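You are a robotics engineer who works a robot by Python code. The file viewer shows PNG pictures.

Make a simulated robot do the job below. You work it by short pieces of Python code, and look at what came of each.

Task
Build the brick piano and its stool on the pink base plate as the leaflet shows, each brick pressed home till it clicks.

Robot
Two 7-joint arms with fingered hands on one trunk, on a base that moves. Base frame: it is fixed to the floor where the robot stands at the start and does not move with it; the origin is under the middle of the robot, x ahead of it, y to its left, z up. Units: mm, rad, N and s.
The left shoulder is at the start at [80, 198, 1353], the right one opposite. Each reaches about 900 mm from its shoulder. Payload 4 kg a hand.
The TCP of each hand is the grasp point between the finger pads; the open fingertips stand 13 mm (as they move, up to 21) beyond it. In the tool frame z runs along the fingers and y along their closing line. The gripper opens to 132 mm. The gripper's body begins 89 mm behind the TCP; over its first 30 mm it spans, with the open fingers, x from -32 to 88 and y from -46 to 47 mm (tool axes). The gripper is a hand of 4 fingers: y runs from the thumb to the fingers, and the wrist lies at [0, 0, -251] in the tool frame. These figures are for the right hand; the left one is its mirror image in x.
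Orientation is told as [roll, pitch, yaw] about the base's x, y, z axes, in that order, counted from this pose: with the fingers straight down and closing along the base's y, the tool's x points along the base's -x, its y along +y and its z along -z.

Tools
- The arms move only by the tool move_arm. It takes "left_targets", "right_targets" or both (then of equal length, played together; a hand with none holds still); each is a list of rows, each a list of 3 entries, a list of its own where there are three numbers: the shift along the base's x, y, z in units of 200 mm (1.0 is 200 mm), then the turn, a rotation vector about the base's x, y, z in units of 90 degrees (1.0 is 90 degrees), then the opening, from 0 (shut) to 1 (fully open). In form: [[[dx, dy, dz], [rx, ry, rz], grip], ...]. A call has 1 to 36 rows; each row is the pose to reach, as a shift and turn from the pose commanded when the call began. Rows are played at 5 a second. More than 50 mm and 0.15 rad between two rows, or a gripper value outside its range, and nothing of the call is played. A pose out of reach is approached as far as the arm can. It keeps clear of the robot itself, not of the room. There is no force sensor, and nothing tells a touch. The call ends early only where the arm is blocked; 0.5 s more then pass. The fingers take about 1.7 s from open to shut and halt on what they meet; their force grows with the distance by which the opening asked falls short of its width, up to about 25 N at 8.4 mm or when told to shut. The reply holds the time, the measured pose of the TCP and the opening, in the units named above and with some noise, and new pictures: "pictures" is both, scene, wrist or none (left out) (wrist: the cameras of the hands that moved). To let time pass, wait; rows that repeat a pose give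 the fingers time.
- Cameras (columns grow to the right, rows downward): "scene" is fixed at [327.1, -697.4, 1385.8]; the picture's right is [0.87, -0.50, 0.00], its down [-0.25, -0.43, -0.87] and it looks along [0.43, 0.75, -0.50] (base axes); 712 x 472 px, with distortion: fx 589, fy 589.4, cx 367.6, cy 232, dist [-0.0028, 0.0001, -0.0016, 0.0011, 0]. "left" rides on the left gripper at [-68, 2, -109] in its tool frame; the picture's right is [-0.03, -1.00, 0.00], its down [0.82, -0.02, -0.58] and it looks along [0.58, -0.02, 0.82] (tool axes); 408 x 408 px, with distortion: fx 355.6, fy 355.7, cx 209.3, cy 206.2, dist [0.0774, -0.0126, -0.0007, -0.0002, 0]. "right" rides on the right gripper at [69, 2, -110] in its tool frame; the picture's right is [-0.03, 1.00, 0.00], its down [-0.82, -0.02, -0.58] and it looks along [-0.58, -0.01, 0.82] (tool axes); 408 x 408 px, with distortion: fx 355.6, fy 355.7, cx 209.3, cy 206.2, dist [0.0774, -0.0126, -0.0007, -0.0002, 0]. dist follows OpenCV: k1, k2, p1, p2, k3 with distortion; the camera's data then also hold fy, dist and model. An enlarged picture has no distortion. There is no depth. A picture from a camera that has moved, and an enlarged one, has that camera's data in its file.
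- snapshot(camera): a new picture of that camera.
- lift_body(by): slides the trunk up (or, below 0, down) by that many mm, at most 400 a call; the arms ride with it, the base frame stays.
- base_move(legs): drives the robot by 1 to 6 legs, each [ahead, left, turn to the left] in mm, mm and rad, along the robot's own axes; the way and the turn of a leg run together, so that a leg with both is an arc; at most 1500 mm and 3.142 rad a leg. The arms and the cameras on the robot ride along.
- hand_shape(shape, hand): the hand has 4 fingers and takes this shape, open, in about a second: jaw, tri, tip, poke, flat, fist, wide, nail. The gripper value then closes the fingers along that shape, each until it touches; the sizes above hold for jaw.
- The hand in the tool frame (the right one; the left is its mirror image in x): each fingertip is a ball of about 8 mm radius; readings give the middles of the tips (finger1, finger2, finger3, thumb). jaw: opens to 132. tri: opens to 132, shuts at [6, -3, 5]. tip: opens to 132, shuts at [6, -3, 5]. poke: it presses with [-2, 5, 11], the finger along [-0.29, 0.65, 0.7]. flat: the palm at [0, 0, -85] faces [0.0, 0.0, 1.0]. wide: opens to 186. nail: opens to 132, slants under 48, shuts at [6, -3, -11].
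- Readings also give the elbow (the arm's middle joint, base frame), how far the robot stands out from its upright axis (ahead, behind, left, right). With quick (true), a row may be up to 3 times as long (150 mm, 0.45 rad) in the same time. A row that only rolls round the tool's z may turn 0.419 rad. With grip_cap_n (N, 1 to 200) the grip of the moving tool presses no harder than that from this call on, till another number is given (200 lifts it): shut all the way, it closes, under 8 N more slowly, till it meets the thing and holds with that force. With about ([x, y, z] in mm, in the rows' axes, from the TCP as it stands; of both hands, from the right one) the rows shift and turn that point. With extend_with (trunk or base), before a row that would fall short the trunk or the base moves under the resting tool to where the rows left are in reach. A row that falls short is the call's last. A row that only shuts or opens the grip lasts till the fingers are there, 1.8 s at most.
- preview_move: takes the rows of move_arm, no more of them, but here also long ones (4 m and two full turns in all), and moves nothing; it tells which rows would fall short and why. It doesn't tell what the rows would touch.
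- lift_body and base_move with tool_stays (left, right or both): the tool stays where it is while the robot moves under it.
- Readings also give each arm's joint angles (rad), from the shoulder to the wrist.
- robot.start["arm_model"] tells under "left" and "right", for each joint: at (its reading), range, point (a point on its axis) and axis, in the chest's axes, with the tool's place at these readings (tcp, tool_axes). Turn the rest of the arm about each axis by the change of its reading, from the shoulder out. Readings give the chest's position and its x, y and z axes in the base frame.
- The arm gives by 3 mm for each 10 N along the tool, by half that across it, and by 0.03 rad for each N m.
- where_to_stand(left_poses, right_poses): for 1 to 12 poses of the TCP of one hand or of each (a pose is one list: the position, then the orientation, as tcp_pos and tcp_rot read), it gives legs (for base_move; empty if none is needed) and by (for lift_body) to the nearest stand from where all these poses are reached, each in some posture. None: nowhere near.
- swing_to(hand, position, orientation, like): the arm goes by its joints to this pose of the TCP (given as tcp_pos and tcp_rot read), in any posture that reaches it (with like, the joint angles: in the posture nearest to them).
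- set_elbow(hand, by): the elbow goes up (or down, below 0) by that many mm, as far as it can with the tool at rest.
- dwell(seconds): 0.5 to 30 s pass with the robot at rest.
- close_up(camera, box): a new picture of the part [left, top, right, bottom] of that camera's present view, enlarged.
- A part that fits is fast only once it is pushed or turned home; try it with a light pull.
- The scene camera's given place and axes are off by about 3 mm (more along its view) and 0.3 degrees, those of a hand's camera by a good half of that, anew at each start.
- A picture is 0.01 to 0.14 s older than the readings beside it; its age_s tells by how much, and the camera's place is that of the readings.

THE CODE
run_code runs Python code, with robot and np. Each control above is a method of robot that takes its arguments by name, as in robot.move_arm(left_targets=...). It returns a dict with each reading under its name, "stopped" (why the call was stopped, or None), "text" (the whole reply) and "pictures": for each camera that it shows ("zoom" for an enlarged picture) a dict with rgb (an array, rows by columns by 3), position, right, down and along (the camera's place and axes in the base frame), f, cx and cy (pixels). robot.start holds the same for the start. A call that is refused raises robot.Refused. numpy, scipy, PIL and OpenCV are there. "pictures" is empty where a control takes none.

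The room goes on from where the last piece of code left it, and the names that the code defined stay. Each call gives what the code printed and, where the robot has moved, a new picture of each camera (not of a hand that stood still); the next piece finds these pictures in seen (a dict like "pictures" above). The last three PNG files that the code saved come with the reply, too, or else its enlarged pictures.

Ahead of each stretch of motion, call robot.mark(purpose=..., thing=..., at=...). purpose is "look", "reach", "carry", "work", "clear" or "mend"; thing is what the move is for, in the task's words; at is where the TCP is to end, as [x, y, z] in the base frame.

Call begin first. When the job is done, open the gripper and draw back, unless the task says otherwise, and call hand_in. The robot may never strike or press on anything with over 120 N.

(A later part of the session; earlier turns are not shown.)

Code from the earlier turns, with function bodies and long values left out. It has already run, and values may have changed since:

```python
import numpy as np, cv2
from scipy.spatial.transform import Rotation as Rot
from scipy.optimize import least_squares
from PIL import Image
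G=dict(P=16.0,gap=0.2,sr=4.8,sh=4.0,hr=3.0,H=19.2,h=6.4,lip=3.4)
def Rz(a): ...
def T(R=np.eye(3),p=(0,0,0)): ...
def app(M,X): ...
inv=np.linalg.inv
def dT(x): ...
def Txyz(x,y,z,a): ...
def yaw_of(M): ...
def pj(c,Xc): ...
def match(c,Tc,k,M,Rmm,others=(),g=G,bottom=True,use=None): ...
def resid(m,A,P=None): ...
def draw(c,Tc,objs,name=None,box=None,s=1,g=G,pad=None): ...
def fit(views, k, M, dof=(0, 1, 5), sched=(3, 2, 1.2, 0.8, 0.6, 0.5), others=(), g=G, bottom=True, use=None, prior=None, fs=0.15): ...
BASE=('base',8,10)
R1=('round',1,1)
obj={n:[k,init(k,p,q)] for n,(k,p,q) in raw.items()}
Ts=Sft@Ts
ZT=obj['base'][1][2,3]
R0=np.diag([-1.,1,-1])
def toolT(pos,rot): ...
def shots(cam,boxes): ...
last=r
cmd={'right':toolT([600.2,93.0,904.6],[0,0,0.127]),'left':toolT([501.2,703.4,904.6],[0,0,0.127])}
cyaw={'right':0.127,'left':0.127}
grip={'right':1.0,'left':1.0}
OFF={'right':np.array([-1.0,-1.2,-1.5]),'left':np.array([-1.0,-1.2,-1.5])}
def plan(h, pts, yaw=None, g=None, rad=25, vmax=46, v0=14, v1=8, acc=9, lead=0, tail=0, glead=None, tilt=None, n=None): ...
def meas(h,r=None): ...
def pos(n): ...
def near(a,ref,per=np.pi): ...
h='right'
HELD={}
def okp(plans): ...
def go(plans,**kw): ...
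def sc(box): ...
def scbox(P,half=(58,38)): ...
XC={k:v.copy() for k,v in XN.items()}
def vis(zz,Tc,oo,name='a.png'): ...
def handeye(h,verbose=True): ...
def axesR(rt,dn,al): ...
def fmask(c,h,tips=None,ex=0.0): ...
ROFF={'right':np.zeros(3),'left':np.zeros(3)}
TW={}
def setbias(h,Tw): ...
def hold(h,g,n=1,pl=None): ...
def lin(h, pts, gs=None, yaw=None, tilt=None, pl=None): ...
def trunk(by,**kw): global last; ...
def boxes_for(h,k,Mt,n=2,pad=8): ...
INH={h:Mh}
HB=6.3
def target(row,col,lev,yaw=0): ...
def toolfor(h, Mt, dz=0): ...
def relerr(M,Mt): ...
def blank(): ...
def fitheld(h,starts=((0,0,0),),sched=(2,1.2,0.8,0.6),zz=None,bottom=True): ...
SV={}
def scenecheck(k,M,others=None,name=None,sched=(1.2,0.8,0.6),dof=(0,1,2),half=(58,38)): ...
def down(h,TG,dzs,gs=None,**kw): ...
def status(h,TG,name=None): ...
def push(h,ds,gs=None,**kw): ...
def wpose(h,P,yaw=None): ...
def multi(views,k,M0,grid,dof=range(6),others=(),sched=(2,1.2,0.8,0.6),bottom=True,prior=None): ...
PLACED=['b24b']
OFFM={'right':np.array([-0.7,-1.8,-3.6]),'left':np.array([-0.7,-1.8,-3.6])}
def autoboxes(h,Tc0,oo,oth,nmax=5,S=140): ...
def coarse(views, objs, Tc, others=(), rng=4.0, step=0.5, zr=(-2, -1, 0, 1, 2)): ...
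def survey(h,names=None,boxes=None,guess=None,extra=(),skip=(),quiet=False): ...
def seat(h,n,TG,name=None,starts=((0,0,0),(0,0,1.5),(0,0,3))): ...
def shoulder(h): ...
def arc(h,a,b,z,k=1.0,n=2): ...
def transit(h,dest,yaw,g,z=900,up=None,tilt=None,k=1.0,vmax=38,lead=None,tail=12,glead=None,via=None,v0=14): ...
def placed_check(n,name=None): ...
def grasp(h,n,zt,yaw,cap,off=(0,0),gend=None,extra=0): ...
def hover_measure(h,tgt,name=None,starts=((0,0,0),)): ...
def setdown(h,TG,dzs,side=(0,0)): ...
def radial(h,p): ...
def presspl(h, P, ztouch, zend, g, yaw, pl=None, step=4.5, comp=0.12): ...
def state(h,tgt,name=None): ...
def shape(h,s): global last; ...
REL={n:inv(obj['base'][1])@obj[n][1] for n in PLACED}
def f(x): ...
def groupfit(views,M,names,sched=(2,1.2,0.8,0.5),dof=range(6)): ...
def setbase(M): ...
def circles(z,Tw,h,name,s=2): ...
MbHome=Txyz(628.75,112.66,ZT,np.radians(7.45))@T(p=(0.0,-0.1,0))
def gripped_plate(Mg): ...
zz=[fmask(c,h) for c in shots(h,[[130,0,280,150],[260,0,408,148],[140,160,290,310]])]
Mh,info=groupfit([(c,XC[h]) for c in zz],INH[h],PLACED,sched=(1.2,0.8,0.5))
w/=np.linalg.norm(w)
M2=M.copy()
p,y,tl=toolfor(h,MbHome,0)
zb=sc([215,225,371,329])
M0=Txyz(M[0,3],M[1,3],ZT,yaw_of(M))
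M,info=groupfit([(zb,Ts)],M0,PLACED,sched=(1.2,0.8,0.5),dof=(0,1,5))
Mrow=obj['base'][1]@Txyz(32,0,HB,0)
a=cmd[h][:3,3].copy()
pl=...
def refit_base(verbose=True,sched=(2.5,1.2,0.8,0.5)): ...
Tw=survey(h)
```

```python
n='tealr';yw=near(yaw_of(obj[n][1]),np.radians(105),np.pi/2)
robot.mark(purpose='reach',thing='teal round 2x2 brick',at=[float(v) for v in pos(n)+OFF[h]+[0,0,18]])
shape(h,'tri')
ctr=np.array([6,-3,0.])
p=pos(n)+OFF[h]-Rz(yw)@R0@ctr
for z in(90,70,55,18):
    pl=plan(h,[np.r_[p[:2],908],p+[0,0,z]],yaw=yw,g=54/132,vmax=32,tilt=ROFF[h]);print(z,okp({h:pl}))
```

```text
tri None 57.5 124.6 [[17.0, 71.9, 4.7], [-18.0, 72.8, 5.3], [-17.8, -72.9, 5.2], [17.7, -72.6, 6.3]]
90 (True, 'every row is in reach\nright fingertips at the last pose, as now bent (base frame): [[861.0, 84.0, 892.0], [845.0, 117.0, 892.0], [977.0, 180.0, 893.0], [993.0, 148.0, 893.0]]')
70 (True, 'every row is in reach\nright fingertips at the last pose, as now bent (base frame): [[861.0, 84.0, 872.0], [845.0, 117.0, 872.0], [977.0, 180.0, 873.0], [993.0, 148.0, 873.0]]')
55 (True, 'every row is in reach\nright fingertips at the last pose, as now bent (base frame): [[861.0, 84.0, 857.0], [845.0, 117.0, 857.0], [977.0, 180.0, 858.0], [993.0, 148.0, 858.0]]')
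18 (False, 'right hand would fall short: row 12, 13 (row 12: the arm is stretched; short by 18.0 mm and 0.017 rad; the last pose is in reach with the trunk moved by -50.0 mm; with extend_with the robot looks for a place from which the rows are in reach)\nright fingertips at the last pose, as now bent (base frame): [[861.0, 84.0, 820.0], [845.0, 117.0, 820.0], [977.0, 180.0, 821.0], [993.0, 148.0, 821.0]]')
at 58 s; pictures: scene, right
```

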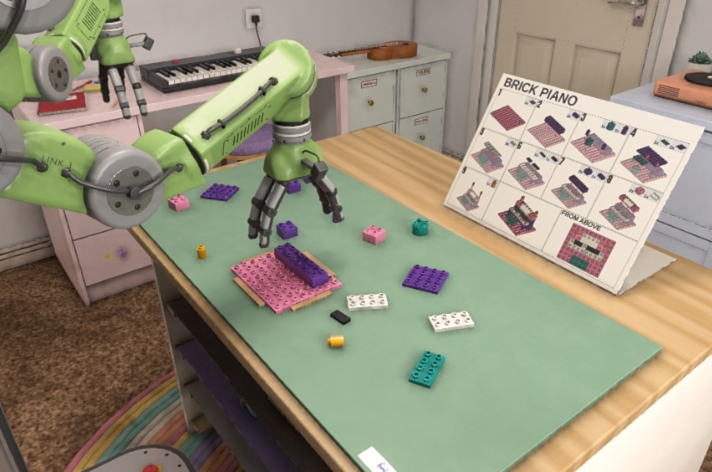

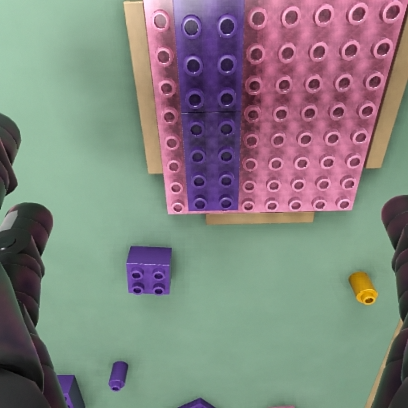

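```python
pl=plan(h,[p+[0,0,110]],yaw=yw,g=54/132,vmax=36,tilt=ROFF[h])
r=go({h:pl});print(r['right_fingertips'],r['right_width'])
r=trunk(-60);print(r['right_fingertips'],r['right_joint angles'])
Tw=survey(h,names=['tealr']);setbias(h,Tw);print('brick in tool',(inv(Tw)@obj[n][1])[:3,3],OFF[h],np.degrees(ROFF[h]))
vis(SV[h][0][:2],SV[h][1],SV[h][2])
```

```text
right t 60.1 rows 10 tcp [919.4 132.1 917. ] err [ 0.69 -0.57 -0.34] rot err [-0.17  0.38 -0.11] w 54.0
["right joints allow a turn about the tool's z of: [3.84, -2.269]"]
[[17.4, 34.3, 4.3], [-17.6, 33.8, 4.9], [-17.5, -35.0, 5.0], [17.5, -35.6, 5.3]] 54.0
trunk None [221.5, 172.9, 1270.7] [('right', array([ 2.09,  0.33, -0.04])), ('left', array([-0.6, -1.3,  0.3]))]
[[17.9, 35.5, 5.0], [-18.0, 35.4, 4.8], [-17.5, -34.9, 4.5], [17.5, -35.6, 5.3]] [-0.115, 0.941, 0.283, 0.339, 2.532, 1.892, -0.815]
survey ['tealr'] {'n': 264, 'inl': 0.92, 'rms': 0.078} reading-W [-0.66 -0.47 -3.34] [ 0.39  0.04 -0.1 ]
brick in tool [ 4.64 -0.75 49.29] [-2.74 -0.81 -3.3 ] [ 0.52 -0.1   0.12]
at 61 s; pictures: scene, right, left, a.png
```

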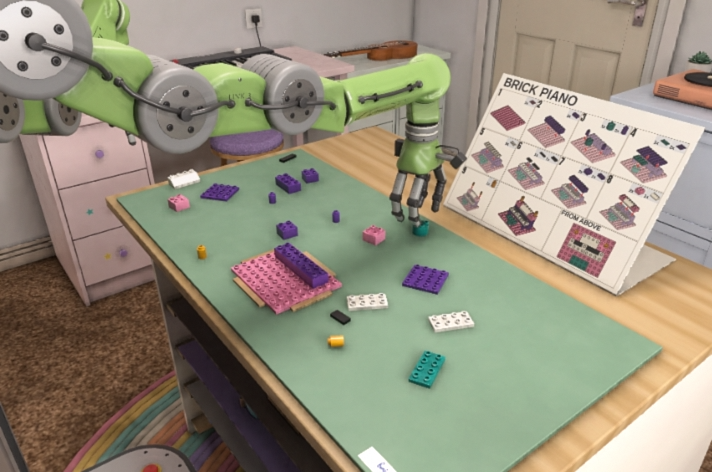

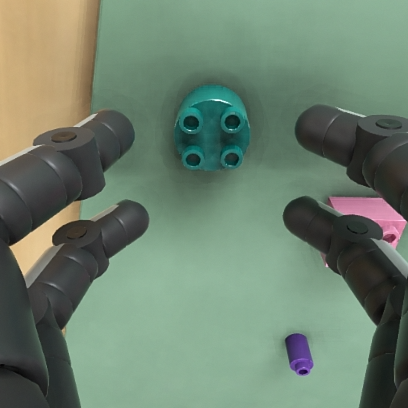

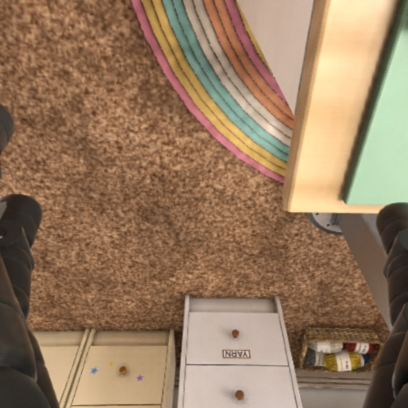

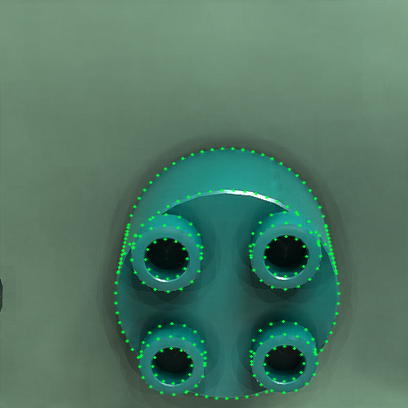

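```python
def grasp(h,n,zt,yaw,gopen,gshut,tx=0.0,off=(0,0),cap=10,tilt=None,stop=False):
    # tx: where the brick's middle lies along the tool's x
    tl=ROFF[h] if tilt is None else tilt
    p=app(obj[n][1],[off[0],off[1],0])+OFF[h]-Rz(yaw)@R0@np.array([tx,0,0.]);z0=cmd[h][2,3]-p[2]
    lat=np.linalg.norm((p-cmd[h][:3,3])[:2]);zs=list(np.linspace(z0,zt+3,max(2,int(np.ceil((z0-zt-3)/11))+1))[1:])+[zt]
    if lat>5: zs=[z0-2]+zs
    pl=lin(h,[p+[0,0,z] for z in zs],[gopen/132]*len(zs),yaw=yaw,tilt=tl)
    pl+=hold(h,gopen/132,1,pl)
    if not stop: pl+=hold(h,gshut/132,1,pl)
    r=go({h:pl},grip_cap_n=cap);print(r[h+'_fingertips'])
    Tw=T(Rot.from_rotvec(-ROFF[h]).as_matrix()@cmd[h][:3,:3],cmd[h][:3,3]-OFF[h])
    if not stop: HELD[h]=n
    INH[h]=inv(Tw)@obj[n][1];return r
def heldfit(h,name=None,rng=3):
    k=obj[HELD[h]][0];zz=[fmask(c,h) for c in shots(h,boxes_for(h,k,INH[h],pad=16))]
    d=coarse(zz,[(k,T(R0)@INH[h])],T(R0)@XC[h],rng=rng,zr=(-3,-2,-1,0,1,2,3));M0=INH[h].copy();INH[h]=T(p=R0@d)@INH[h]
    M,info=fit([(c,XC[h]) for c in zz],k,INH[h],dof=range(6) if k!=R1 else range(5),sched=(1.5,1,0.7,0.5),prior=[0.02,0.02,0.02,0.05,0.05,0.02][:6 if k!=R1 else 5])
    INH[h]=M;print('held',HELD[h],'pos',M[:3,3],'change',relerr(M,M0),info)
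    if name: vis(zz,XC[h],[(k,M)],name)
    return info
r=grasp(h,n,19,yw,48,27.5,tx=18)
heldfit(h,'a.png')
```

```text
right t 64.3 rows 7 tcp [915.6 144.8 827.7] err [1.75 0.16 0.6 ] rot err [-0.16  0.15  0.01] w 24.3
["right joints allow a turn about the tool's z of: [3.665, -2.269]"]
[[18.3, 18.9, 4.0], [-17.5, 15.0, 2.7], [-17.8, -14.8, 3.7], [18.7, -18.9, 4.2]]
held tealr pos [20.22 -0.08 19.11] change [ 0.08 -2.22 -0.11 -0.01 -0.06 -0.02] {'n': 224, 'inl': 0.94, 'rms': 0.066}
at 64 s; pictures: scene, right, a.png
```

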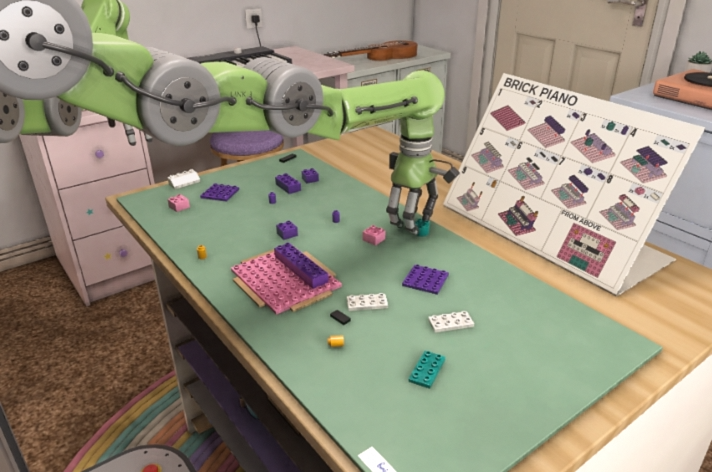

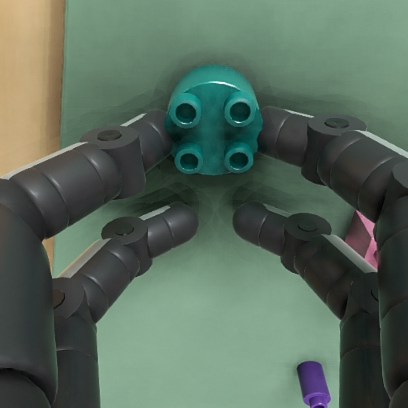

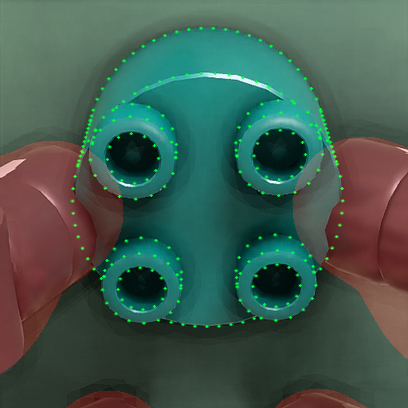

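```python
def symtarget(h,tgt,per,yawref=None):
    # target pose of the held brick, turned by its symmetry to suit the hand's yaw
    TG=target(*tgt[:3]);yref=cyaw[h] if yawref is None else yawref
    cur=yaw_of(toolT([0,0,0],[0,0,yref])@INH[h]);a=near(0,(cur-yaw_of(TG)+np.pi)%(2*np.pi)-np.pi,per)
    return (tgt[0],tgt[1],tgt[2],a)
tg=symtarget(h,(6.5,4.5,0),np.pi/2,np.radians(97));TG=target(*tg)
p,y,tl=toolfor(h,TG,14);print(p,np.degrees(y),np.degrees(tl))
robot.mark(purpose='carry',thing='teal round 2x2 brick',at=[float(v) for v in toolfor(h,TG,3)[0]])
r=trunk(60)
pl=transit(h,p,y,None,z=902,tilt=tl,via=[],vmax=34,lead=0)
r=go({h:pl});print(r['right_fingertips'],r['right_joint angles'])
def hover_measure(h,tgt,name=None):
    refit_base();TG=target(*tgt);k=obj[HELD[h]][0]
    heldfit(h);Tw=survey(h);setbias(h,Tw)
    print('>> err',relerr(Tw@INH[h],TG),'OFF',OFF[h]);scenecheck(k,Tw@INH[h],name=name);return TG
TG=hover_measure(h,tg,'b.png')
```

```text
[576.76 125.51 847.52] 97.55380050255744 [ 0.52 -0.04 -0.  ]
trunk None [222.5, 171.8, 1326.4] [('right', array([ 1.45,  0.26, -1.1 ])), ('left', array([-0.4, -0.3,  0.1]))]
right t 68.8 rows 14 tcp [577.9 125.5 847.1] err [ 1.14 -0.01 -0.42] rot err [ 0.15  0.19 -0.32] w 22.8
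["right joints allow a turn about the tool's z of: [3.84, -2.618]"]
[[17.7, 18.9, 4.7], [-18.6, 18.7, 4.6], [-18.0, -16.9, 5.5], [18.7, -18.9, 4.2]] [-0.367, -0.747, 1.138, 1.415, 2.335, 2.267, -0.45]
base [-0.01  0.05  0.01] home [ 0.99 -0.18 -0.04] {'n': 3463, 'inl': 0.72}
held tealr pos [22.93  0.12 19.48] change [-0.2  -2.71 -0.37  2.7   0.04 -0.24] {'n': 226, 'inl': 0.88, 'rms': 0.073}
survey ['b24a', 'b24b', 'base'] {'n': 922, 'inl': 0.88, 'rms': 0.093} reading-W [-0.76 -1.56 -2.71] [ 0.09 -0.16 -0.07]
>> err [-1.05 -1.7  12.38  3.31  0.2  -0.38] OFF [-1.9  -1.55 -2.29]
scene: right 0.16 up 0.35 {'n': 270, 'inl': 0.73, 'rms': 0.127}
at 69 s; pictures: scene, right, left, b.png
```

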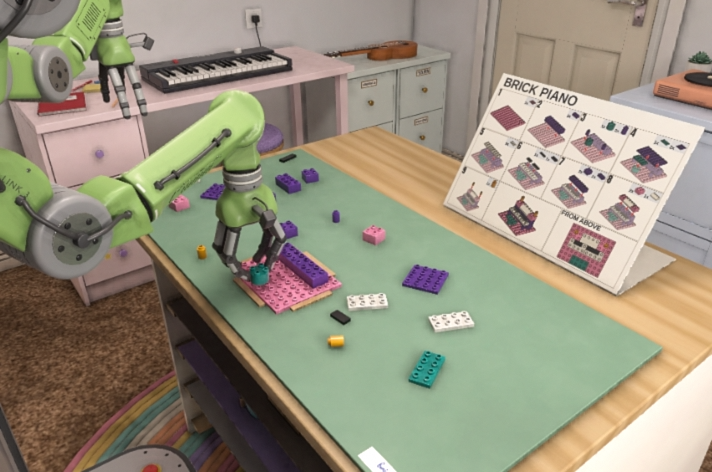

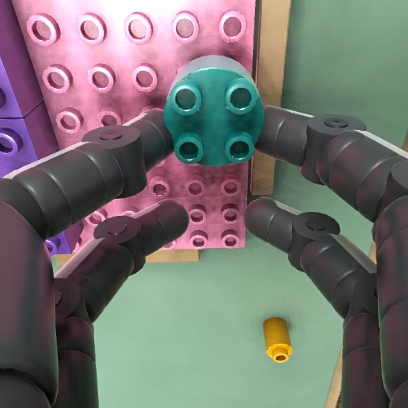

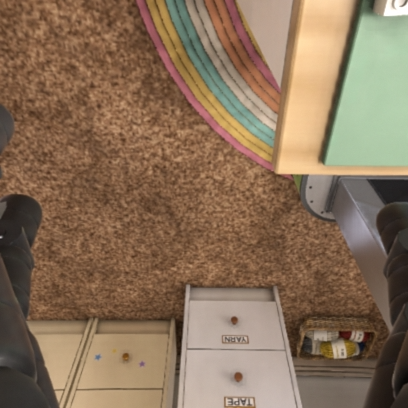

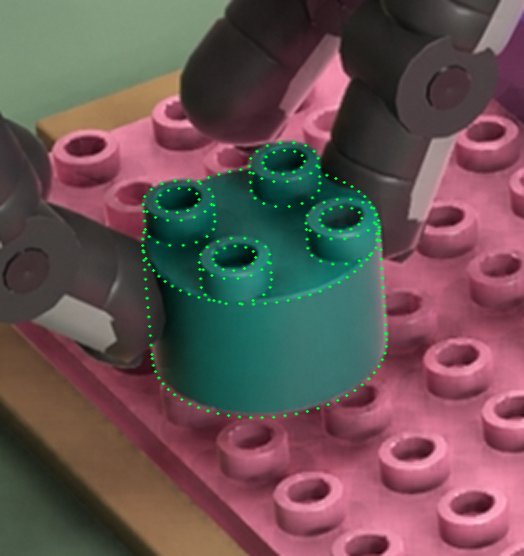

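```python
r=go({h:setdown(h,TG@T(p=(0,0.4,0)),[9,5,2.5,1.8])})
def state(h,tgt,name=None):
    refit_base();TG=target(*tgt)
    heldfit(h);Tw=survey(h)
    d=Tw[:3,3]-(cmd[h][:3,3]-OFF[h]);e=relerr(Tw@INH[h],TG)
    print('>> err',e,' give',d);scenecheck(obj[HELD[h]][0],Tw@INH[h],name=name);return TG,e
TG,e=state(h,tg,'b.png')
```

```text
right t 69.9 rows 4 tcp [577.6 129.3 834.5] err [ 0.43  0.51 -1.09] rot err [ 0.25  0.22 -0.06] w 22.8
["right joints allow a turn about the tool's z of: [3.665, -2.793]"]
base [-0.02  0.01  0.  ] home [ 0.97 -0.18 -0.03] {'n': 3463, 'inl': 0.7}
held tealr pos [23.39 -0.22 19.18] change [ 0.35 -0.44  0.32 -1.13 -1.5   0.06] {'n': 226, 'inl': 0.91, 'rms': 0.076}
survey ['b24a', 'b24b', 'candb', 'base'] {'n': 1000, 'inl': 0.87, 'rms': 0.096} reading-W [-0.93 -1.23 -4.55] [0.2  0.03 0.1 ]
>> err [-0.06  0.21  3.3  -1.16 -1.65  0.15]  give [-0.53  0.2   1.17]
scene: right 0.03 up 0.44 {'n': 270, 'inl': 0.72, 'rms': 0.124}
at 70 s; pictures: scene, right, b.png
```

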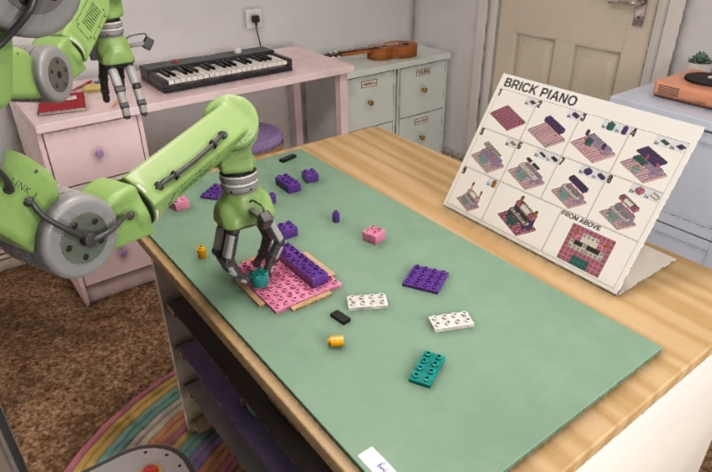

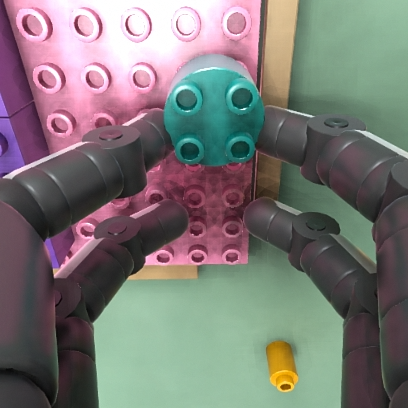

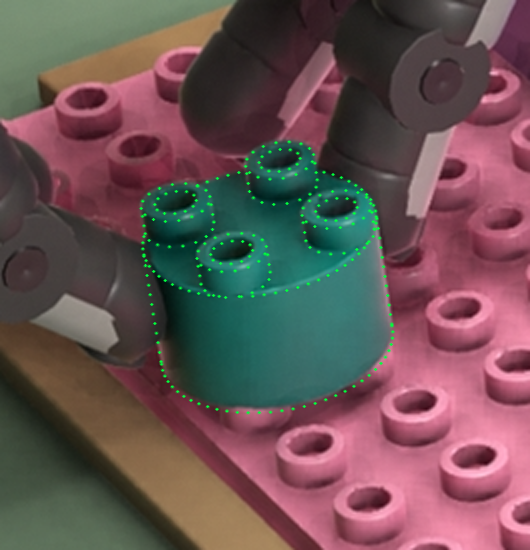

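```python
def release_press(h,n,TG,gopen,ztouch,zend,tx=0.0,off=(0,0),gp=4,yaw=None,zclear=None):
    obj[n][1]=TW[h]@INH[h];del HELD[h];PLACED.append(n)
    yw=near(yaw_of(obj['base'][1]),cyaw[h],np.pi/2) if yaw is None else yaw
    P=app(obj['base'][1],app(inv(obj['base'][1]),TG[:3,3])+np.r_[off,0])-Rz(yw)@R0@np.array([tx,0,0.]);q=P+OFF[h]
    robot.mark(purpose='work',thing=NAME[n],at=[float(v) for v in q+[0,0,ztouch-4]])
    p=cmd[h][:3,3].copy();g0=grip[h]*132;zc=zclear or ztouch+6
    pl=lin(h,[p+[0,0,0.7],p+[0,0,1.5],p+[0,0,3]],[(g0+gopen)/2/132,gopen/132,gopen/132])
    zmid=(p[2]+3+q[2]+zc)/2
    pl+=lin(h,[np.r_[p[:2],zmid]],pl=pl)
    m=max(1,int(np.ceil((gopen-gp)/14)))
    pl+=lin(h,[np.r_[p[:2],q[2]+zc]]+[q+[0,0,zc]]*m,[gopen/132]+list(np.linspace(gopen,gp,m+1)[1:]/132),yaw=yw,tilt=ROFF[h],pl=pl)
    pl+=lin(h,[q+[0,0,ztouch+3]],pl=pl)
    pl+=presspl(h,P,ztouch,zend,gp/132,yw,pl)
    r=go({h:pl});print(r[h+'_fingertips']);return r
NAME=dict(tealr='teal round 2x2 brick',lega='purple round 1x1 brick',legb='purple round 1x1 brick',p44a='purple 4x4 plate',p44b='purple 4x4 plate',tealp='teal 2x4 plate',wpa='white 2x4 plate',wpb='white 2x4 plate',t2='black 1x2 tile',t3='black 1x3 tile',b22a='purple 2x2 brick',b22b='purple 2x2 brick',b24c='purple 2x4 brick',pinka='pink 2x2 brick',pinkb='pink 2x2 brick',slope='white slope brick',canda='orange round 1x1 brick',candb='orange round 1x1 brick')
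r=release_press(h,n,TG,42,39,24,tx=18)
refit_base();TG=target(*tg);e=seat(h,n,TG,'b.png')
```

```text
right t 75.2 rows 14 tcp [577.6 121.3 848.4] err [ 1.02 -0.53  8.99] rot err [-0.44 -0.24 -0.38] w 5.5
["right joints allow a turn about the tool's z of: [3.665, -2.618]"]
[[18.4, 9.0, 4.1], [-18.3, 10.2, 4.9], [-17.4, -10.2, 5.1], [18.0, -10.7, 5.0]]
base [-0.   -0.02  0.  ] home [ 0.97 -0.19 -0.03] {'n': 3389, 'inl': 0.73}
survey ['b24a', 'b24b', 'base'] {'n': 1086, 'inl': 0.9, 'rms': 0.087} reading-W [-1.83 -1.78 -4.52] [ 0.1  -0.07  0.07]
>> seat tealr [-0.21 -0.28  0.15 -0.62  0.39 -0.27] {'n': 360, 'inl': 0.62, 'rms': 0.142}  give [ 0.95 -0.3  11.22] force ~37 N  TCP in target [-0.53 16.99 35.22]
at 75 s; pictures: scene, right, left, b.png
```

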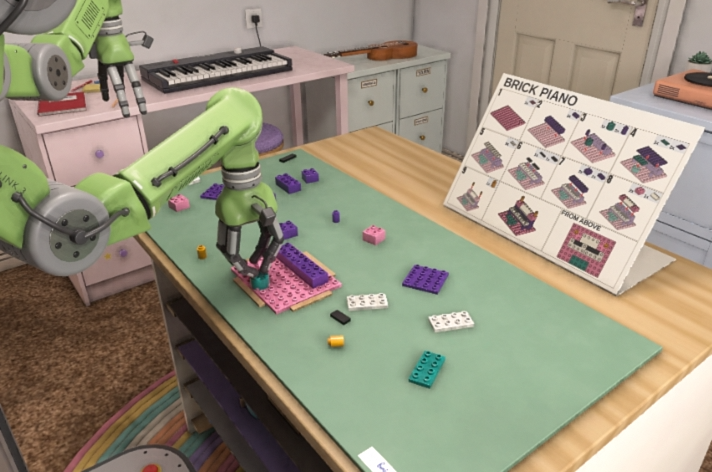

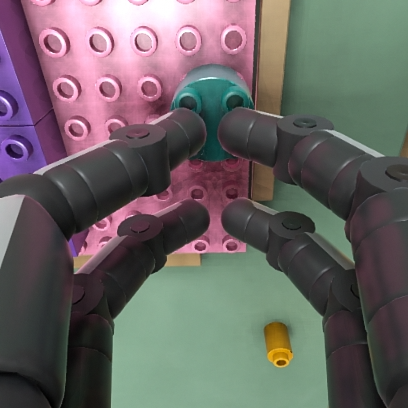

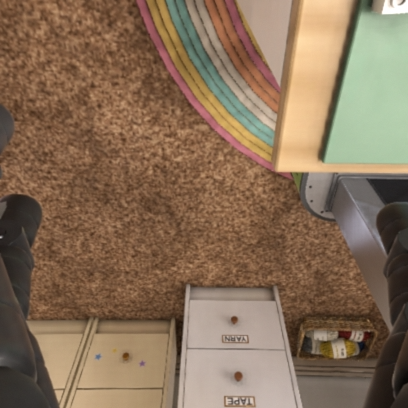

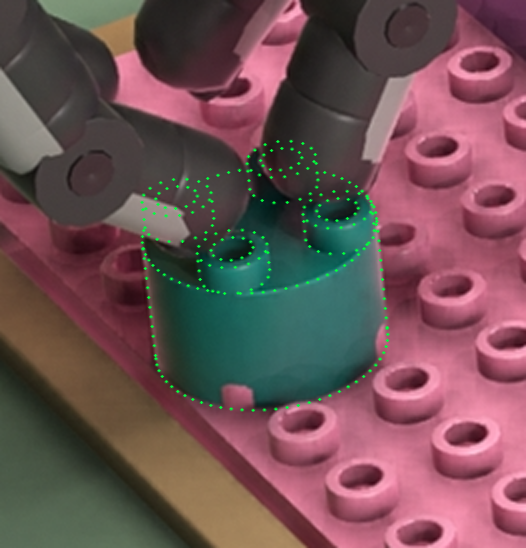

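```python
def liftoff(h,n,tg,z=900):
    obj[n][1]=target(*tg);a=cmd[h][:3,3].copy()
    robot.mark(purpose='clear',thing=NAME[n],at=[float(a[0]),float(a[1]),float(z)])
    zs=[8,15,21,29];zz=a[2]+29
    m=int(np.ceil((z-zz)/22));pts=[a+[0,0,d] for d in zs]+[np.r_[a[:2],v] for v in np.linspace(zz,z,m+1)[1:]]
    r=go({h:lin(h,pts)});info=refit_base();placed_check(n);return info
info=liftoff(h,n,tg);print(last['right_fingertips']);blank()
```

```text
right t 76.8 rows 6 tcp [576.7 121.7 899.9] err [ 0.12 -0.13 -0.1 ] rot err [ 0.05  0.05 -0.38] w 3.9
["right joints allow a turn about the tool's z of: [3.84, -2.443]"]
base [-1.9   0.05 -0.09] home [-0.93 -0.14 -0.12] {'n': 3418, 'inl': 0.89}
check tealr [-0.09 -0.44  0.03] {'n': 236, 'inl': 0.76, 'rms': 0.124}
[[18.2, 9.3, 4.9], [-18.3, 10.2, 4.9], [-17.4, -10.2, 5.1], [18.0, -10.7, 5.0]]
at 77 s; pictures: scene, right, left
```

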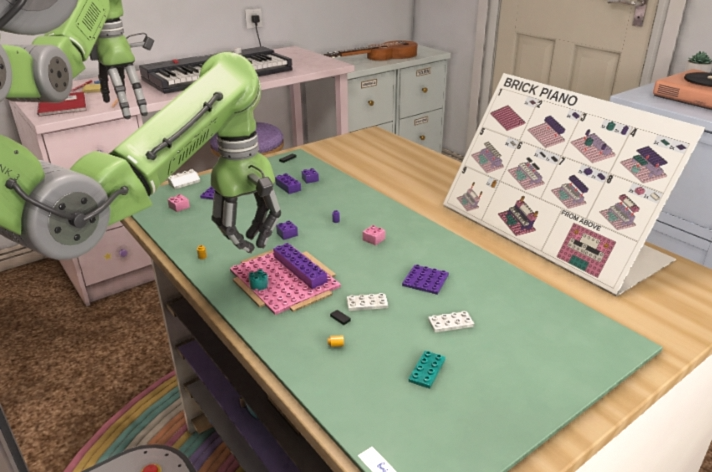

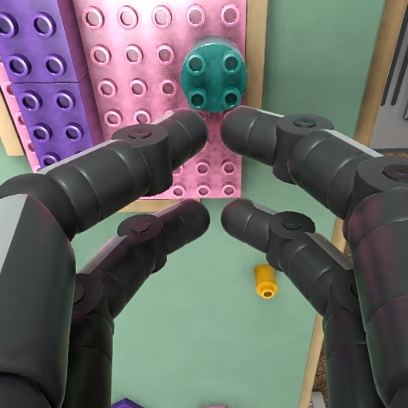

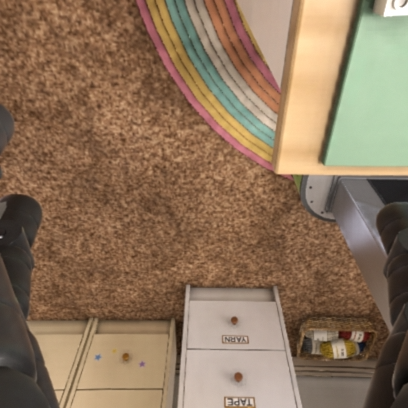

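```python
n='lega';yw=np.radians(45)
def overp(h,n,yaw,tx=0,off=(0,0)): return app(obj[n][1],[off[0],off[1],0])+OFF[h]-Rz(yaw)@R0@np.array([tx,0,0.])
OFF[h]=np.array([-1.8,-1.0,-3.2]);ROFF[h]=np.radians([0.2,-0.25,0.2])
p=overp(h,n,yw,-18)
robot.mark(purpose='reach',thing=NAME[n],at=[float(v) for v in p+[0,0,18]])
r=go({h:transit(h,p+[0,0,48],yw,30/132,z=900,via=[],vmax=36,lead=0,tail=25)});print(r['right_fingertips'])
def look(h,n,names=None,name=None):
    # camera in the table frame by everything near, then the brick itself
    Tw=survey(h,names=names);setbias(h,Tw);Tc=Tw@XC[h];k,M0=obj[n]
    zz=[fmask(c,h) for c in shots(h,boxes_for(h,k,inv(Tw)@M0,pad=16))]
    M,info=fit([(c,Tc) for c in zz],k,M0,dof=(0,1,5) if k!=R1 else (0,1),sched=(2,1.2,0.8,0.5))
    if info['inl']>0.5: obj[n][1]=M
    print('look',n,relerr(M,M0)[[0,1,5]],info,'in tool',(inv(Tw)@M)[:3,3],'OFF',OFF[h],np.degrees(ROFF[h]))
    if name: vis(zz,Tc,[(k,M)],name)
look(h,n,name='a.png')
```

```text
right t 79.4 rows 11 tcp [788.7 239.2 854.8] err [ 1.   -0.48 -1.4 ] rot err [ 0.21  0.17 -0.22] w 29.2
["right joints allow a turn about the tool's z of: [2.443, -3.665]"]
[[18.3, 22.4, 6.6], [-17.6, 23.2, 4.3], [-18.4, -23.4, 4.8], [18.3, -23.4, 5.0]]
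survey ['lega', 'b22a', 'pinka'] {'n': 160, 'inl': 0.89, 'rms': 0.064} reading-W [-2.08 -1.17 -3.67] [ 0.23 -0.51  0.11]
look lega [0.01 0.04 0.  ] {'n': 112, 'inl': 0.86, 'rms': 0.081} in tool [-17.49   0.83  47.02] OFF [-3.08 -0.69 -2.27] [ 0.02 -0.68  0.33]
at 79 s; pictures: scene, right, a.png
```

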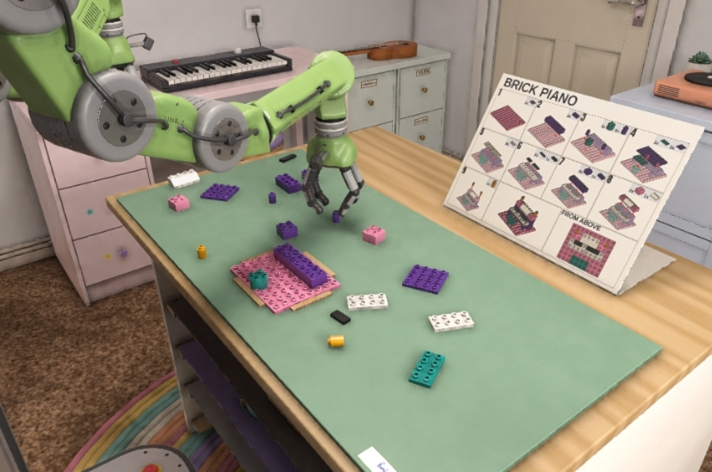

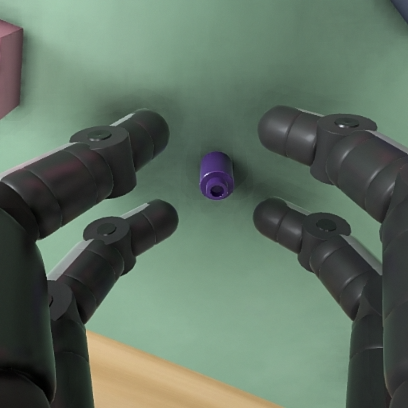

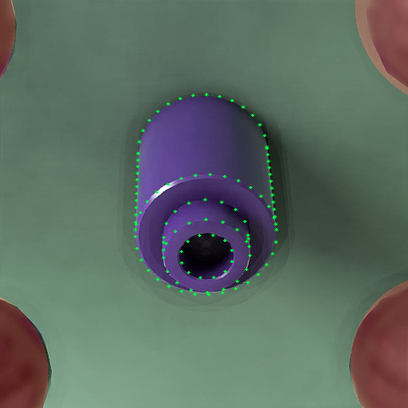

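```python
def fitcam(views,objs,Tc,sched=(4,3,2,1.2,0.8,0.6),piv=None,prior=(0.05,0.05,0.15,1.0,1.0,0.6),others=(),usebottom=True):
    if piv is None: piv=np.mean([M[:3,3] for k,M in objs],0)
    Pv=T(p=piv);T0=Tc.copy();x=np.zeros(6);prior=np.array(prior)
    pose=lambda x:Pv@dT(np.r_[x[:3],x[3:]/100])@inv(Pv)@T0
    for R in sched:
        Tc=pose(x);ms=[]
        for c in views:
            for i,(k,M) in enumerate(objs):
                oth=[o for j,o in enumerate(objs) if j!=i and o[0][0]!='base' and np.linalg.norm(o[1][:3,3]-M[:3,3])<160]+list(others)
                m=match(c,Tc,k,M,R,oth,G,bottom=(k[0]!='base') and usebottom)
                if m is not None and len(m['w']): ms.append((m,M))
        fs=max(0.15,R*0.25)
        def f(x):
            Ti=inv(pose(x));r=np.concatenate([resid(m,Ti@M)*m['w'] for m,M in ms]);r=np.sign(r)*fs*np.sqrt(np.log1p((r/fs)**2))
            return np.r_[r,x*prior]
        x=least_squares(f,x,diff_step=None).x
    Tc=pose(x);r=np.concatenate([resid(m,inv(Tc)@M) for m,M in ms]);nv=sum(m['nvis'] for m,_ in ms)
    return Tc,dict(n=nv,inl=round(float((np.abs(r)<0.25).sum()/nv),2),rms=round(float(np.median(np.abs(r))),3))
look(h,n)
r=grasp(h,n,20.5,yw,26,13,tx=-18,cap=3,stop=True)
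look(h,n)
```

```text
survey ['lega', 'b22a', 'pinka'] {'n': 165, 'inl': 0.96, 'rms': 0.096} reading-W [-1.59 -0.86 -4.25] [ 0.09 -0.   -0.06]
look lega [0.03 0.07 0.  ] {'n': 112, 'inl': 0.94, 'rms': 0.107} in tool [-17.75   0.89  47.74] OFF [-2.59 -0.38 -2.85] [-0.12 -0.17  0.16]
right t 80.6 rows 5 tcp [788.4 238.3 829.3] err [ 1.45 -2.1   0.25] rot err [-0.09  0.29 -0.13] w 25.8
["right joints allow a turn about the tool's z of: [2.443, -3.665]"]
[[18.0, 20.2, 5.4], [-18.4, 21.6, 5.3], [-17.7, -20.8, 5.5], [18.2, -21.6, 4.9]]
survey ['lega', 'b22a', 'pinka'] {'n': 109, 'inl': 0.94, 'rms': 0.068} reading-W [-0.21 -2.   -3.27] [ 0.02 -0.03 -0.  ]
look lega [-0.01  0.03  0.  ] {'n': 109, 'inl': 0.98, 'rms': 0.062} in tool [-19.11  -0.29  21.08] OFF [-1.66  0.1  -3.52] [ 0.1  -0.33  0.13]
at 81 s; pictures: scene, right, 412_zoom.png, 415_zoom.png, 416_zoom.png
```

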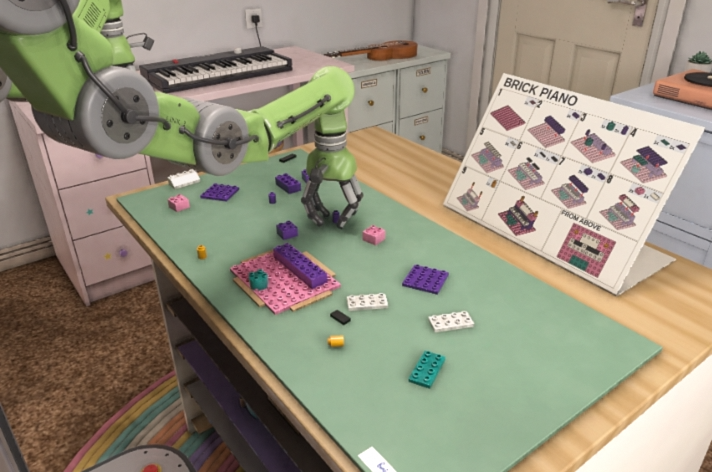

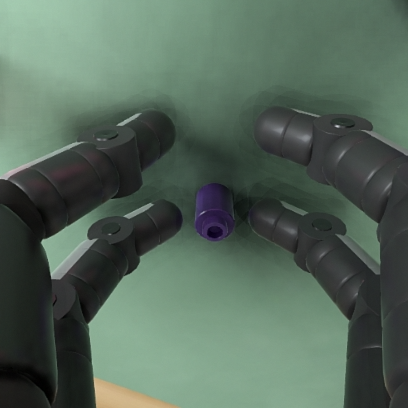

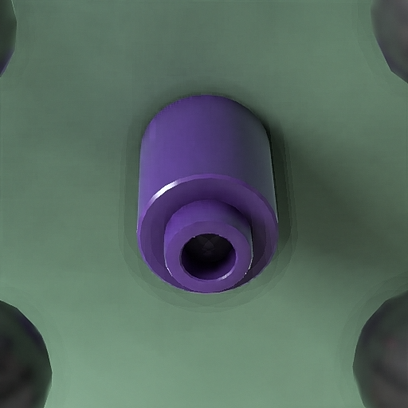

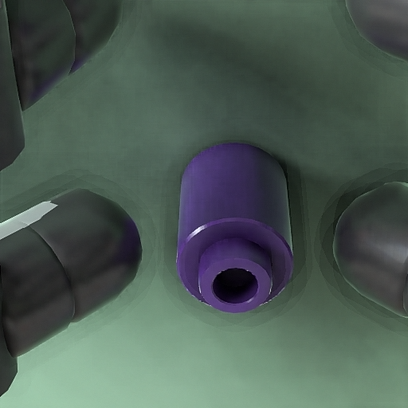

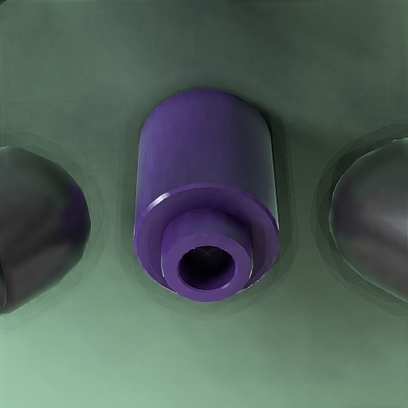

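```python
def close(h,n,yaw,zt,gshut,cap,tx=0,off=(0,0),gain=0.85):
    p=overp(h,n,yaw,tx,off)+[0,0,zt];a=cmd[h][:3,3];p=a+(p-a)*gain
    pl=[]
    if np.linalg.norm(p-a)>0.5: pl=lin(h,[p,p])
    pl+=hold(h,gshut/132,1,pl)
    r=go({h:pl},grip_cap_n=cap);print(r[h+'_fingertips'])
    Tw=T(Rot.from_rotvec(-ROFF[h]).as_matrix()@cmd[h][:3,:3],cmd[h][:3,3]-OFF[h]);HELD[h]=n;INH[h]=inv(Tw)@obj[n][1];return r
r=close(h,n,yw,20.5,12.5,3,tx=-18)
heldfit(h,'a.png')
```

```text
right t 82.0 rows 3 tcp [788.5 240.1 828. ] err [ 0.76 -0.74 -0.48] rot err [-0.09  0.29 -0.13] w 12.7
["right joints allow a turn about the tool's z of: [2.443, -3.665]"]
[[17.7, 13.6, 4.9], [-17.9, 14.4, 5.6], [-18.1, -14.9, 5.3], [17.6, -13.4, 5.9]]
held lega pos [-18.45   0.21  20.2 ] change [-0.04  0.32  0.32  0.43 -1.2  -0.  ] {'n': 85, 'inl': 0.98, 'rms': 0.058}
at 82 s; pictures: scene, right, a.png
```

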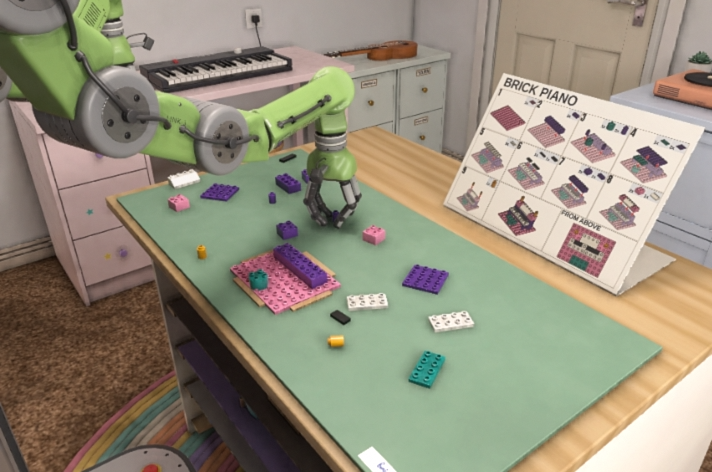

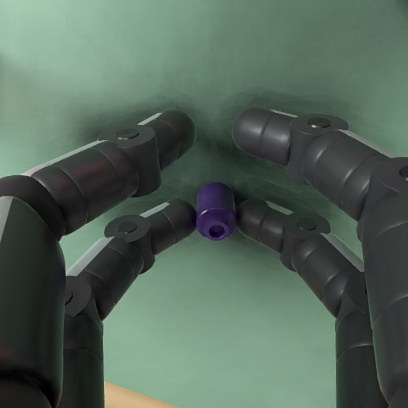

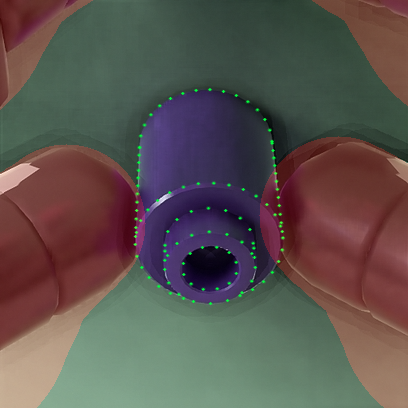

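```python
tg=symtarget(h,(4,8,0),1e-3,np.radians(7.4));TG=target(*tg)
robot.mark(purpose='carry',thing=NAME[n],at=[float(v) for v in toolfor(h,TG,3)[0]])
a=cmd[h][:3,3].copy()
r=go({h:lin(h,[a+[0,0,d] for d in(6,16,32,52)])});info=heldfit(h)
assert info['inl']>0.6
tg=symtarget(h,(4,8,0),1e-3,np.radians(7.4));TG=target(*tg)
p,y,tl=toolfor(h,TG,13);print(p,np.degrees(y),np.degrees(tl))
plR=transit(h,p,y,None,z=900,tilt=tl,via=[],vmax=30,lead=0,tail=25)
# left hand: to the second leg, half a turn on the way
hl='left';ywl=np.radians(-150);OFF[hl]=np.array([-1.5,-1.0,-3.0])
pL=overp(hl,'legb',ywl,18)
print(cmd[hl][:3,3],meas(hl)[:3,3],pL)
plL=plan(hl,[pL+[0,0,105],pL+[0,0,62]],yaw=ywl,g=32/132,vmax=36,tail=25)
print(len(plR),len(plL),okp({h:plR,hl:plL}));blank()
```

```text
right t 83.3 rows 4 tcp [790.6 240.3 879.3] err [ 2.86 -0.54 -1.18] rot err [ 0.08  0.13 -0.24] w 12.6
["right joints allow a turn about the tool's z of: [2.618, -3.665]"]
held lega pos [-18.6    0.49  20.37] change [-0.1   0.3  -0.17  2.57  2.67 -0.  ] {'n': 82, 'inl': 0.95, 'rms': 0.053}
[607.36  54.13 847.97] 7.577205109990674 [-3.25  0.58  0.  ]
[501.2 703.4 979.6] [500.5 702.8 979.3] [705.17 388.34 808.4 ]
13 22 (True, 'every row is in reach\nleft fingertips at the last pose, as now bent (base frame): [[725.0, 314.0, 865.0], [757.0, 332.0, 865.0], [683.0, 460.0, 865.0], [651.0, 442.0, 865.0]]\nright fingertips at the last pose, as now bent (base frame): [[589.0, 65.0, 842.0], [624.0, 69.0, 841.0], [628.0, 41.0, 843.0], [592.0, 37.0, 843.0]]')
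at 83 s; pictures: scene, right
```

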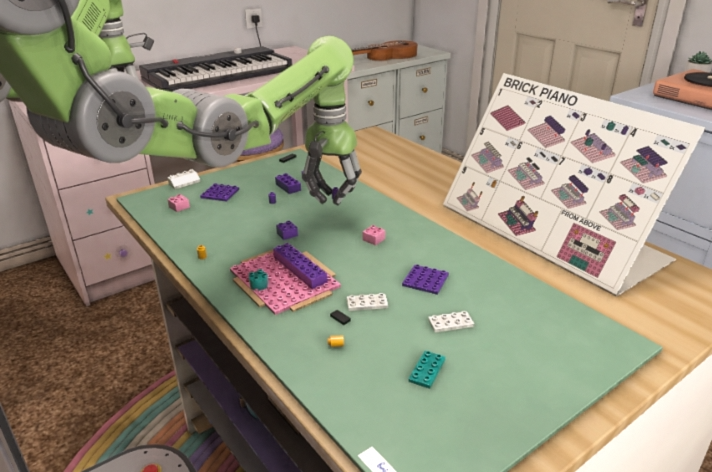

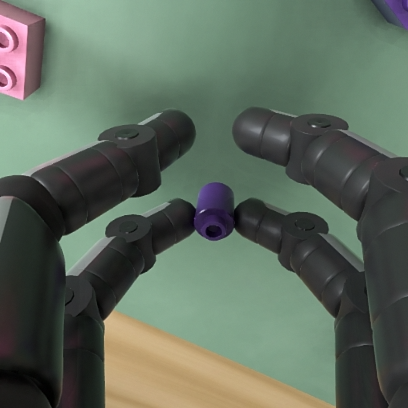

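```python
plR=transit(h,p,y,None,z=900,tilt=tl,via=[],vmax=17,lead=0,tail=25)
r=go({h:plR,hl:plL});print(r['right_fingertips'],r['left_fingertips'],r['left_joint angles'])
tg=symtarget(h,(4,8,0),1e-3);TG=hover_measure(h,tg,'b.png')
```

```text
right t 89.0 rows 22 tcp [608.3  51.7 847.7] err [ 0.94 -2.43 -0.27] rot err [ 0.11  0.04 -0.39] w 12.1
left t 89.0 rows 22 tcp [705.1 386.8 870.6] err [-0.07 -1.54  0.2 ] rot err [-0.07 -0.11  0.11] w 31.7
["left joints allow a turn about the tool's z of: [4.363, -1.92]", "right joints allow a turn about the tool's z of: [2.618, -4.014]"]
[[17.7, 13.6, 4.9], [-18.5, 14.9, 5.5], [-18.6, -13.1, 4.3], [17.6, -13.4, 5.9]] [[-17.5, 23.5, 5.2], [17.6, 23.5, 4.9], [17.8, -24.2, 4.3], [-18.5, -23.6, 4.9]] [-0.103, -0.216, 1.196, 0.775, 2.377, 2.183, 1.306]
base [-0.02 -0.02 -0.01] home [-0.95 -0.17 -0.13] {'n': 3423, 'inl': 0.56}
held lega pos [-16.52   0.08  19.15] change [-1.2  -1.7   1.29 -3.52 -1.73  0.  ] {'n': 83, 'inl': 0.84, 'rms': 0.083}
survey ['b24a', 'b24b', 'wpa', 'tealr', 't2', 'base'] {'n': 1317, 'inl': 0.91, 'rms': 0.086} reading-W [ 0.25 -3.07 -3.8 ] [-0.08 -0.1   0.01]
>> err [-2.38 -1.61 14.35 -3.18 -1.69 -0.45] OFF [-0.69 -0.63 -3.53]
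scene: right 0.72 up -0.75 {'n': 107, 'inl': 0.46, 'rms': 0.137}
at 89 s; pictures: scene, right, left, b.png
```

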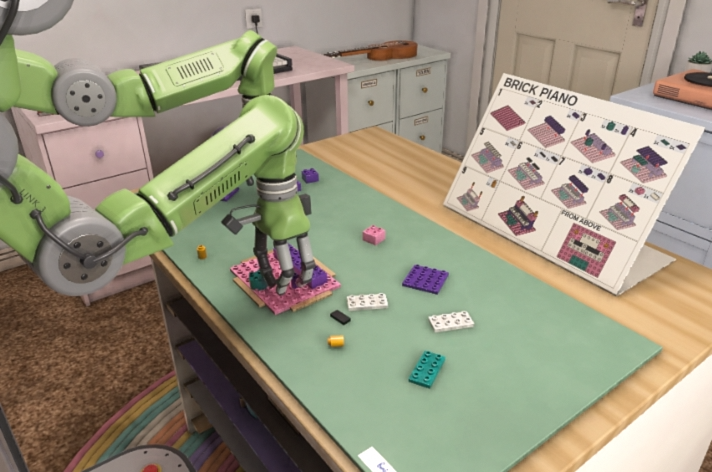

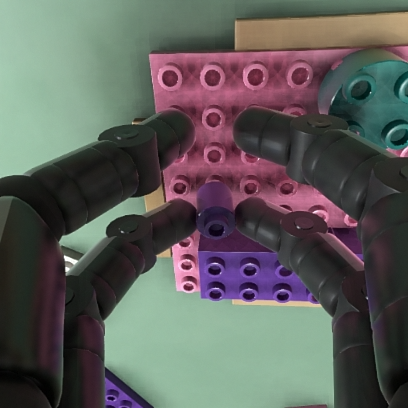

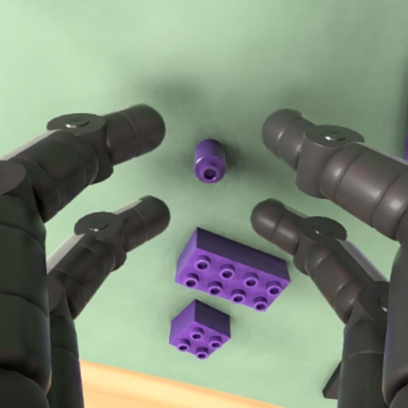

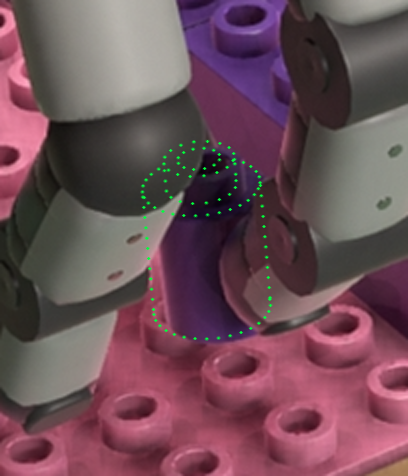

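```python
def chains(h,tips=None):
    tips=np.array(last[h+'_fingertips'] if tips is None else tips,float);out=[]
    for i,p in enumerate(tips):
        sg=1 if i<2 else -1;bx=[18,-18,-18,18][i]*(1 if h=='right' else -1);ay=p[1]*sg;a=np.radians((74-ay)*0.6+(12 if i<2 else 0))
        k1=p+[(bx-p[0])*0.2,sg*19*np.sin(a),-19*np.cos(a)];k2=np.array([(p[0]+bx)/2,sg*(50.7+(ay-27)*0.35),-39.5+(p[2]-5)*0.5])
        ch=[(p,8.6),((p+k1)/2,9.0),(k1,12.0),((k1+k2)/2,10.5),(k2,12.5),(np.array([bx,sg*34,-85]),11)]
        for (a,ra),(b,rb) in zip(ch[:-1],ch[1:]):
            for t in np.linspace(0,1,8): out.append((a+(b-a)*t,ra+(rb-ra)*t))
    return out
def smask(z,h,Tw,P):
    m=np.zeros(z['rgb'].shape[:2],np.uint8);A=inv(Ts)@Tw;d0=app(inv(Ts),P)[2]
    for p,rr in chains(h):
        C=app(A,p)
        if C[2]<d0+3: uv=pj(z,C);cv2.circle(m,(int(uv[0]),int(uv[1])),int(rr*z['f']/C[2]),1,-1)
    z['mask']=m==0;return z
def jointfit(h,n,M0,Tw,name=None,starts=((0,0,0),),sched=(1.5,1,0.7,0.5),bottom=True):
    k=obj[n][0];Tc=Tw@XC[h]
    zz=[fmask(c,h) for c in shots(h,boxes_for(h,k,inv(Tw)@M0,pad=16))];z=smask(sc(scbox(app(M0,[0,0,10]))),h,Tw,app(M0,[0,0,8]))
    oth=[tuple(obj[m]) for m in PLACED if m!=n];nd=6 if k!=R1 else 5;res=[]
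    for s in starts:
        M,info=fit([(c,Tc) for c in zz]+[(z,Ts)],k,T(p=s)@M0,dof=range(nd),sched=sched,others=oth,bottom=bottom,prior=[0.03,0.03,0.03,0.15,0.15,0.1][:nd]);res.append((info['inl']-0.02*info['rms'],M,info))
    _,M,info=max(res,key=lambda t:t[0])
    if name:
        a=draw(z,Ts,[(k,M)],pad=60,s=2);b=draw(zz[0],Tc,[(k,M)]);H=max(a.shape[0],b.shape[0])
        Image.fromarray(np.hstack([np.pad(i,((0,H-i.shape[0]),(0,0),(0,0))) for i in(a,b)])).save(name)
    return M,info
def raystarts(h,Tw,M0,ds=(-2,0,2)):
    w=app(M0,[0,0,10])-(Tw@XC[h])[:3,3];w/=np.linalg.norm(w);return [w*d for d in ds]
def hover_measure(h,tgt,name=None,bias=True):
    refit_base();TG=target(*tgt);n=HELD[h]
    heldfit(h);Tw=survey(h)
    M,info=jointfit(h,n,Tw@INH[h],Tw,name,starts=raystarts(h,Tw,Tw@INH[h]));INH[h]=inv(Tw)@M
    d=Tw[:3,3]-(cmd[h][:3,3]-OFF[h])
    if bias: setbias(h,Tw)
    e=relerr(M,TG@dT([0,0,0,0,0,0]));Mb=obj['base'][1];eb=np.r_[Mb[:3,:3].T@(M[:3,3]-TG[:3,3]),Mb[:3,:3].T@TG[:3,:3]@e[3:]]
    print('>> err(plate axes)',eb,info,'in hand',INH[h][:3,3],'give',d);return TG,eb
TG,e=hover_measure(h,tg,'b.png')
```

```text
base [-0. -0. -0.] home [-0.95 -0.17 -0.13] {'n': 3423, 'inl': 0.56}
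held lega pos [-18.39  -0.23  20.78] change [ 1.53  1.11 -1.63  0.57 -1.75  0.  ] {'n': 83, 'inl': 0.89, 'rms': 0.073}
survey ['b24a', 'b24b', 'wpa', 'tealr', 't2', 'base'] {'n': 1265, 'inl': 0.91, 'rms': 0.087} reading-W [ 0.25 -3.07 -3.81] [-0.09 -0.11  0.02]
>> err(plate axes) [-1.29  0.07 13.38 -4.56 -0.98 -0.38] {'n': 104, 'inl': 0.89, 'rms': 0.105} in hand [-18.07  -0.34  20.12] give [0.   0.   0.01]
at 89 s; pictures: b.png
```

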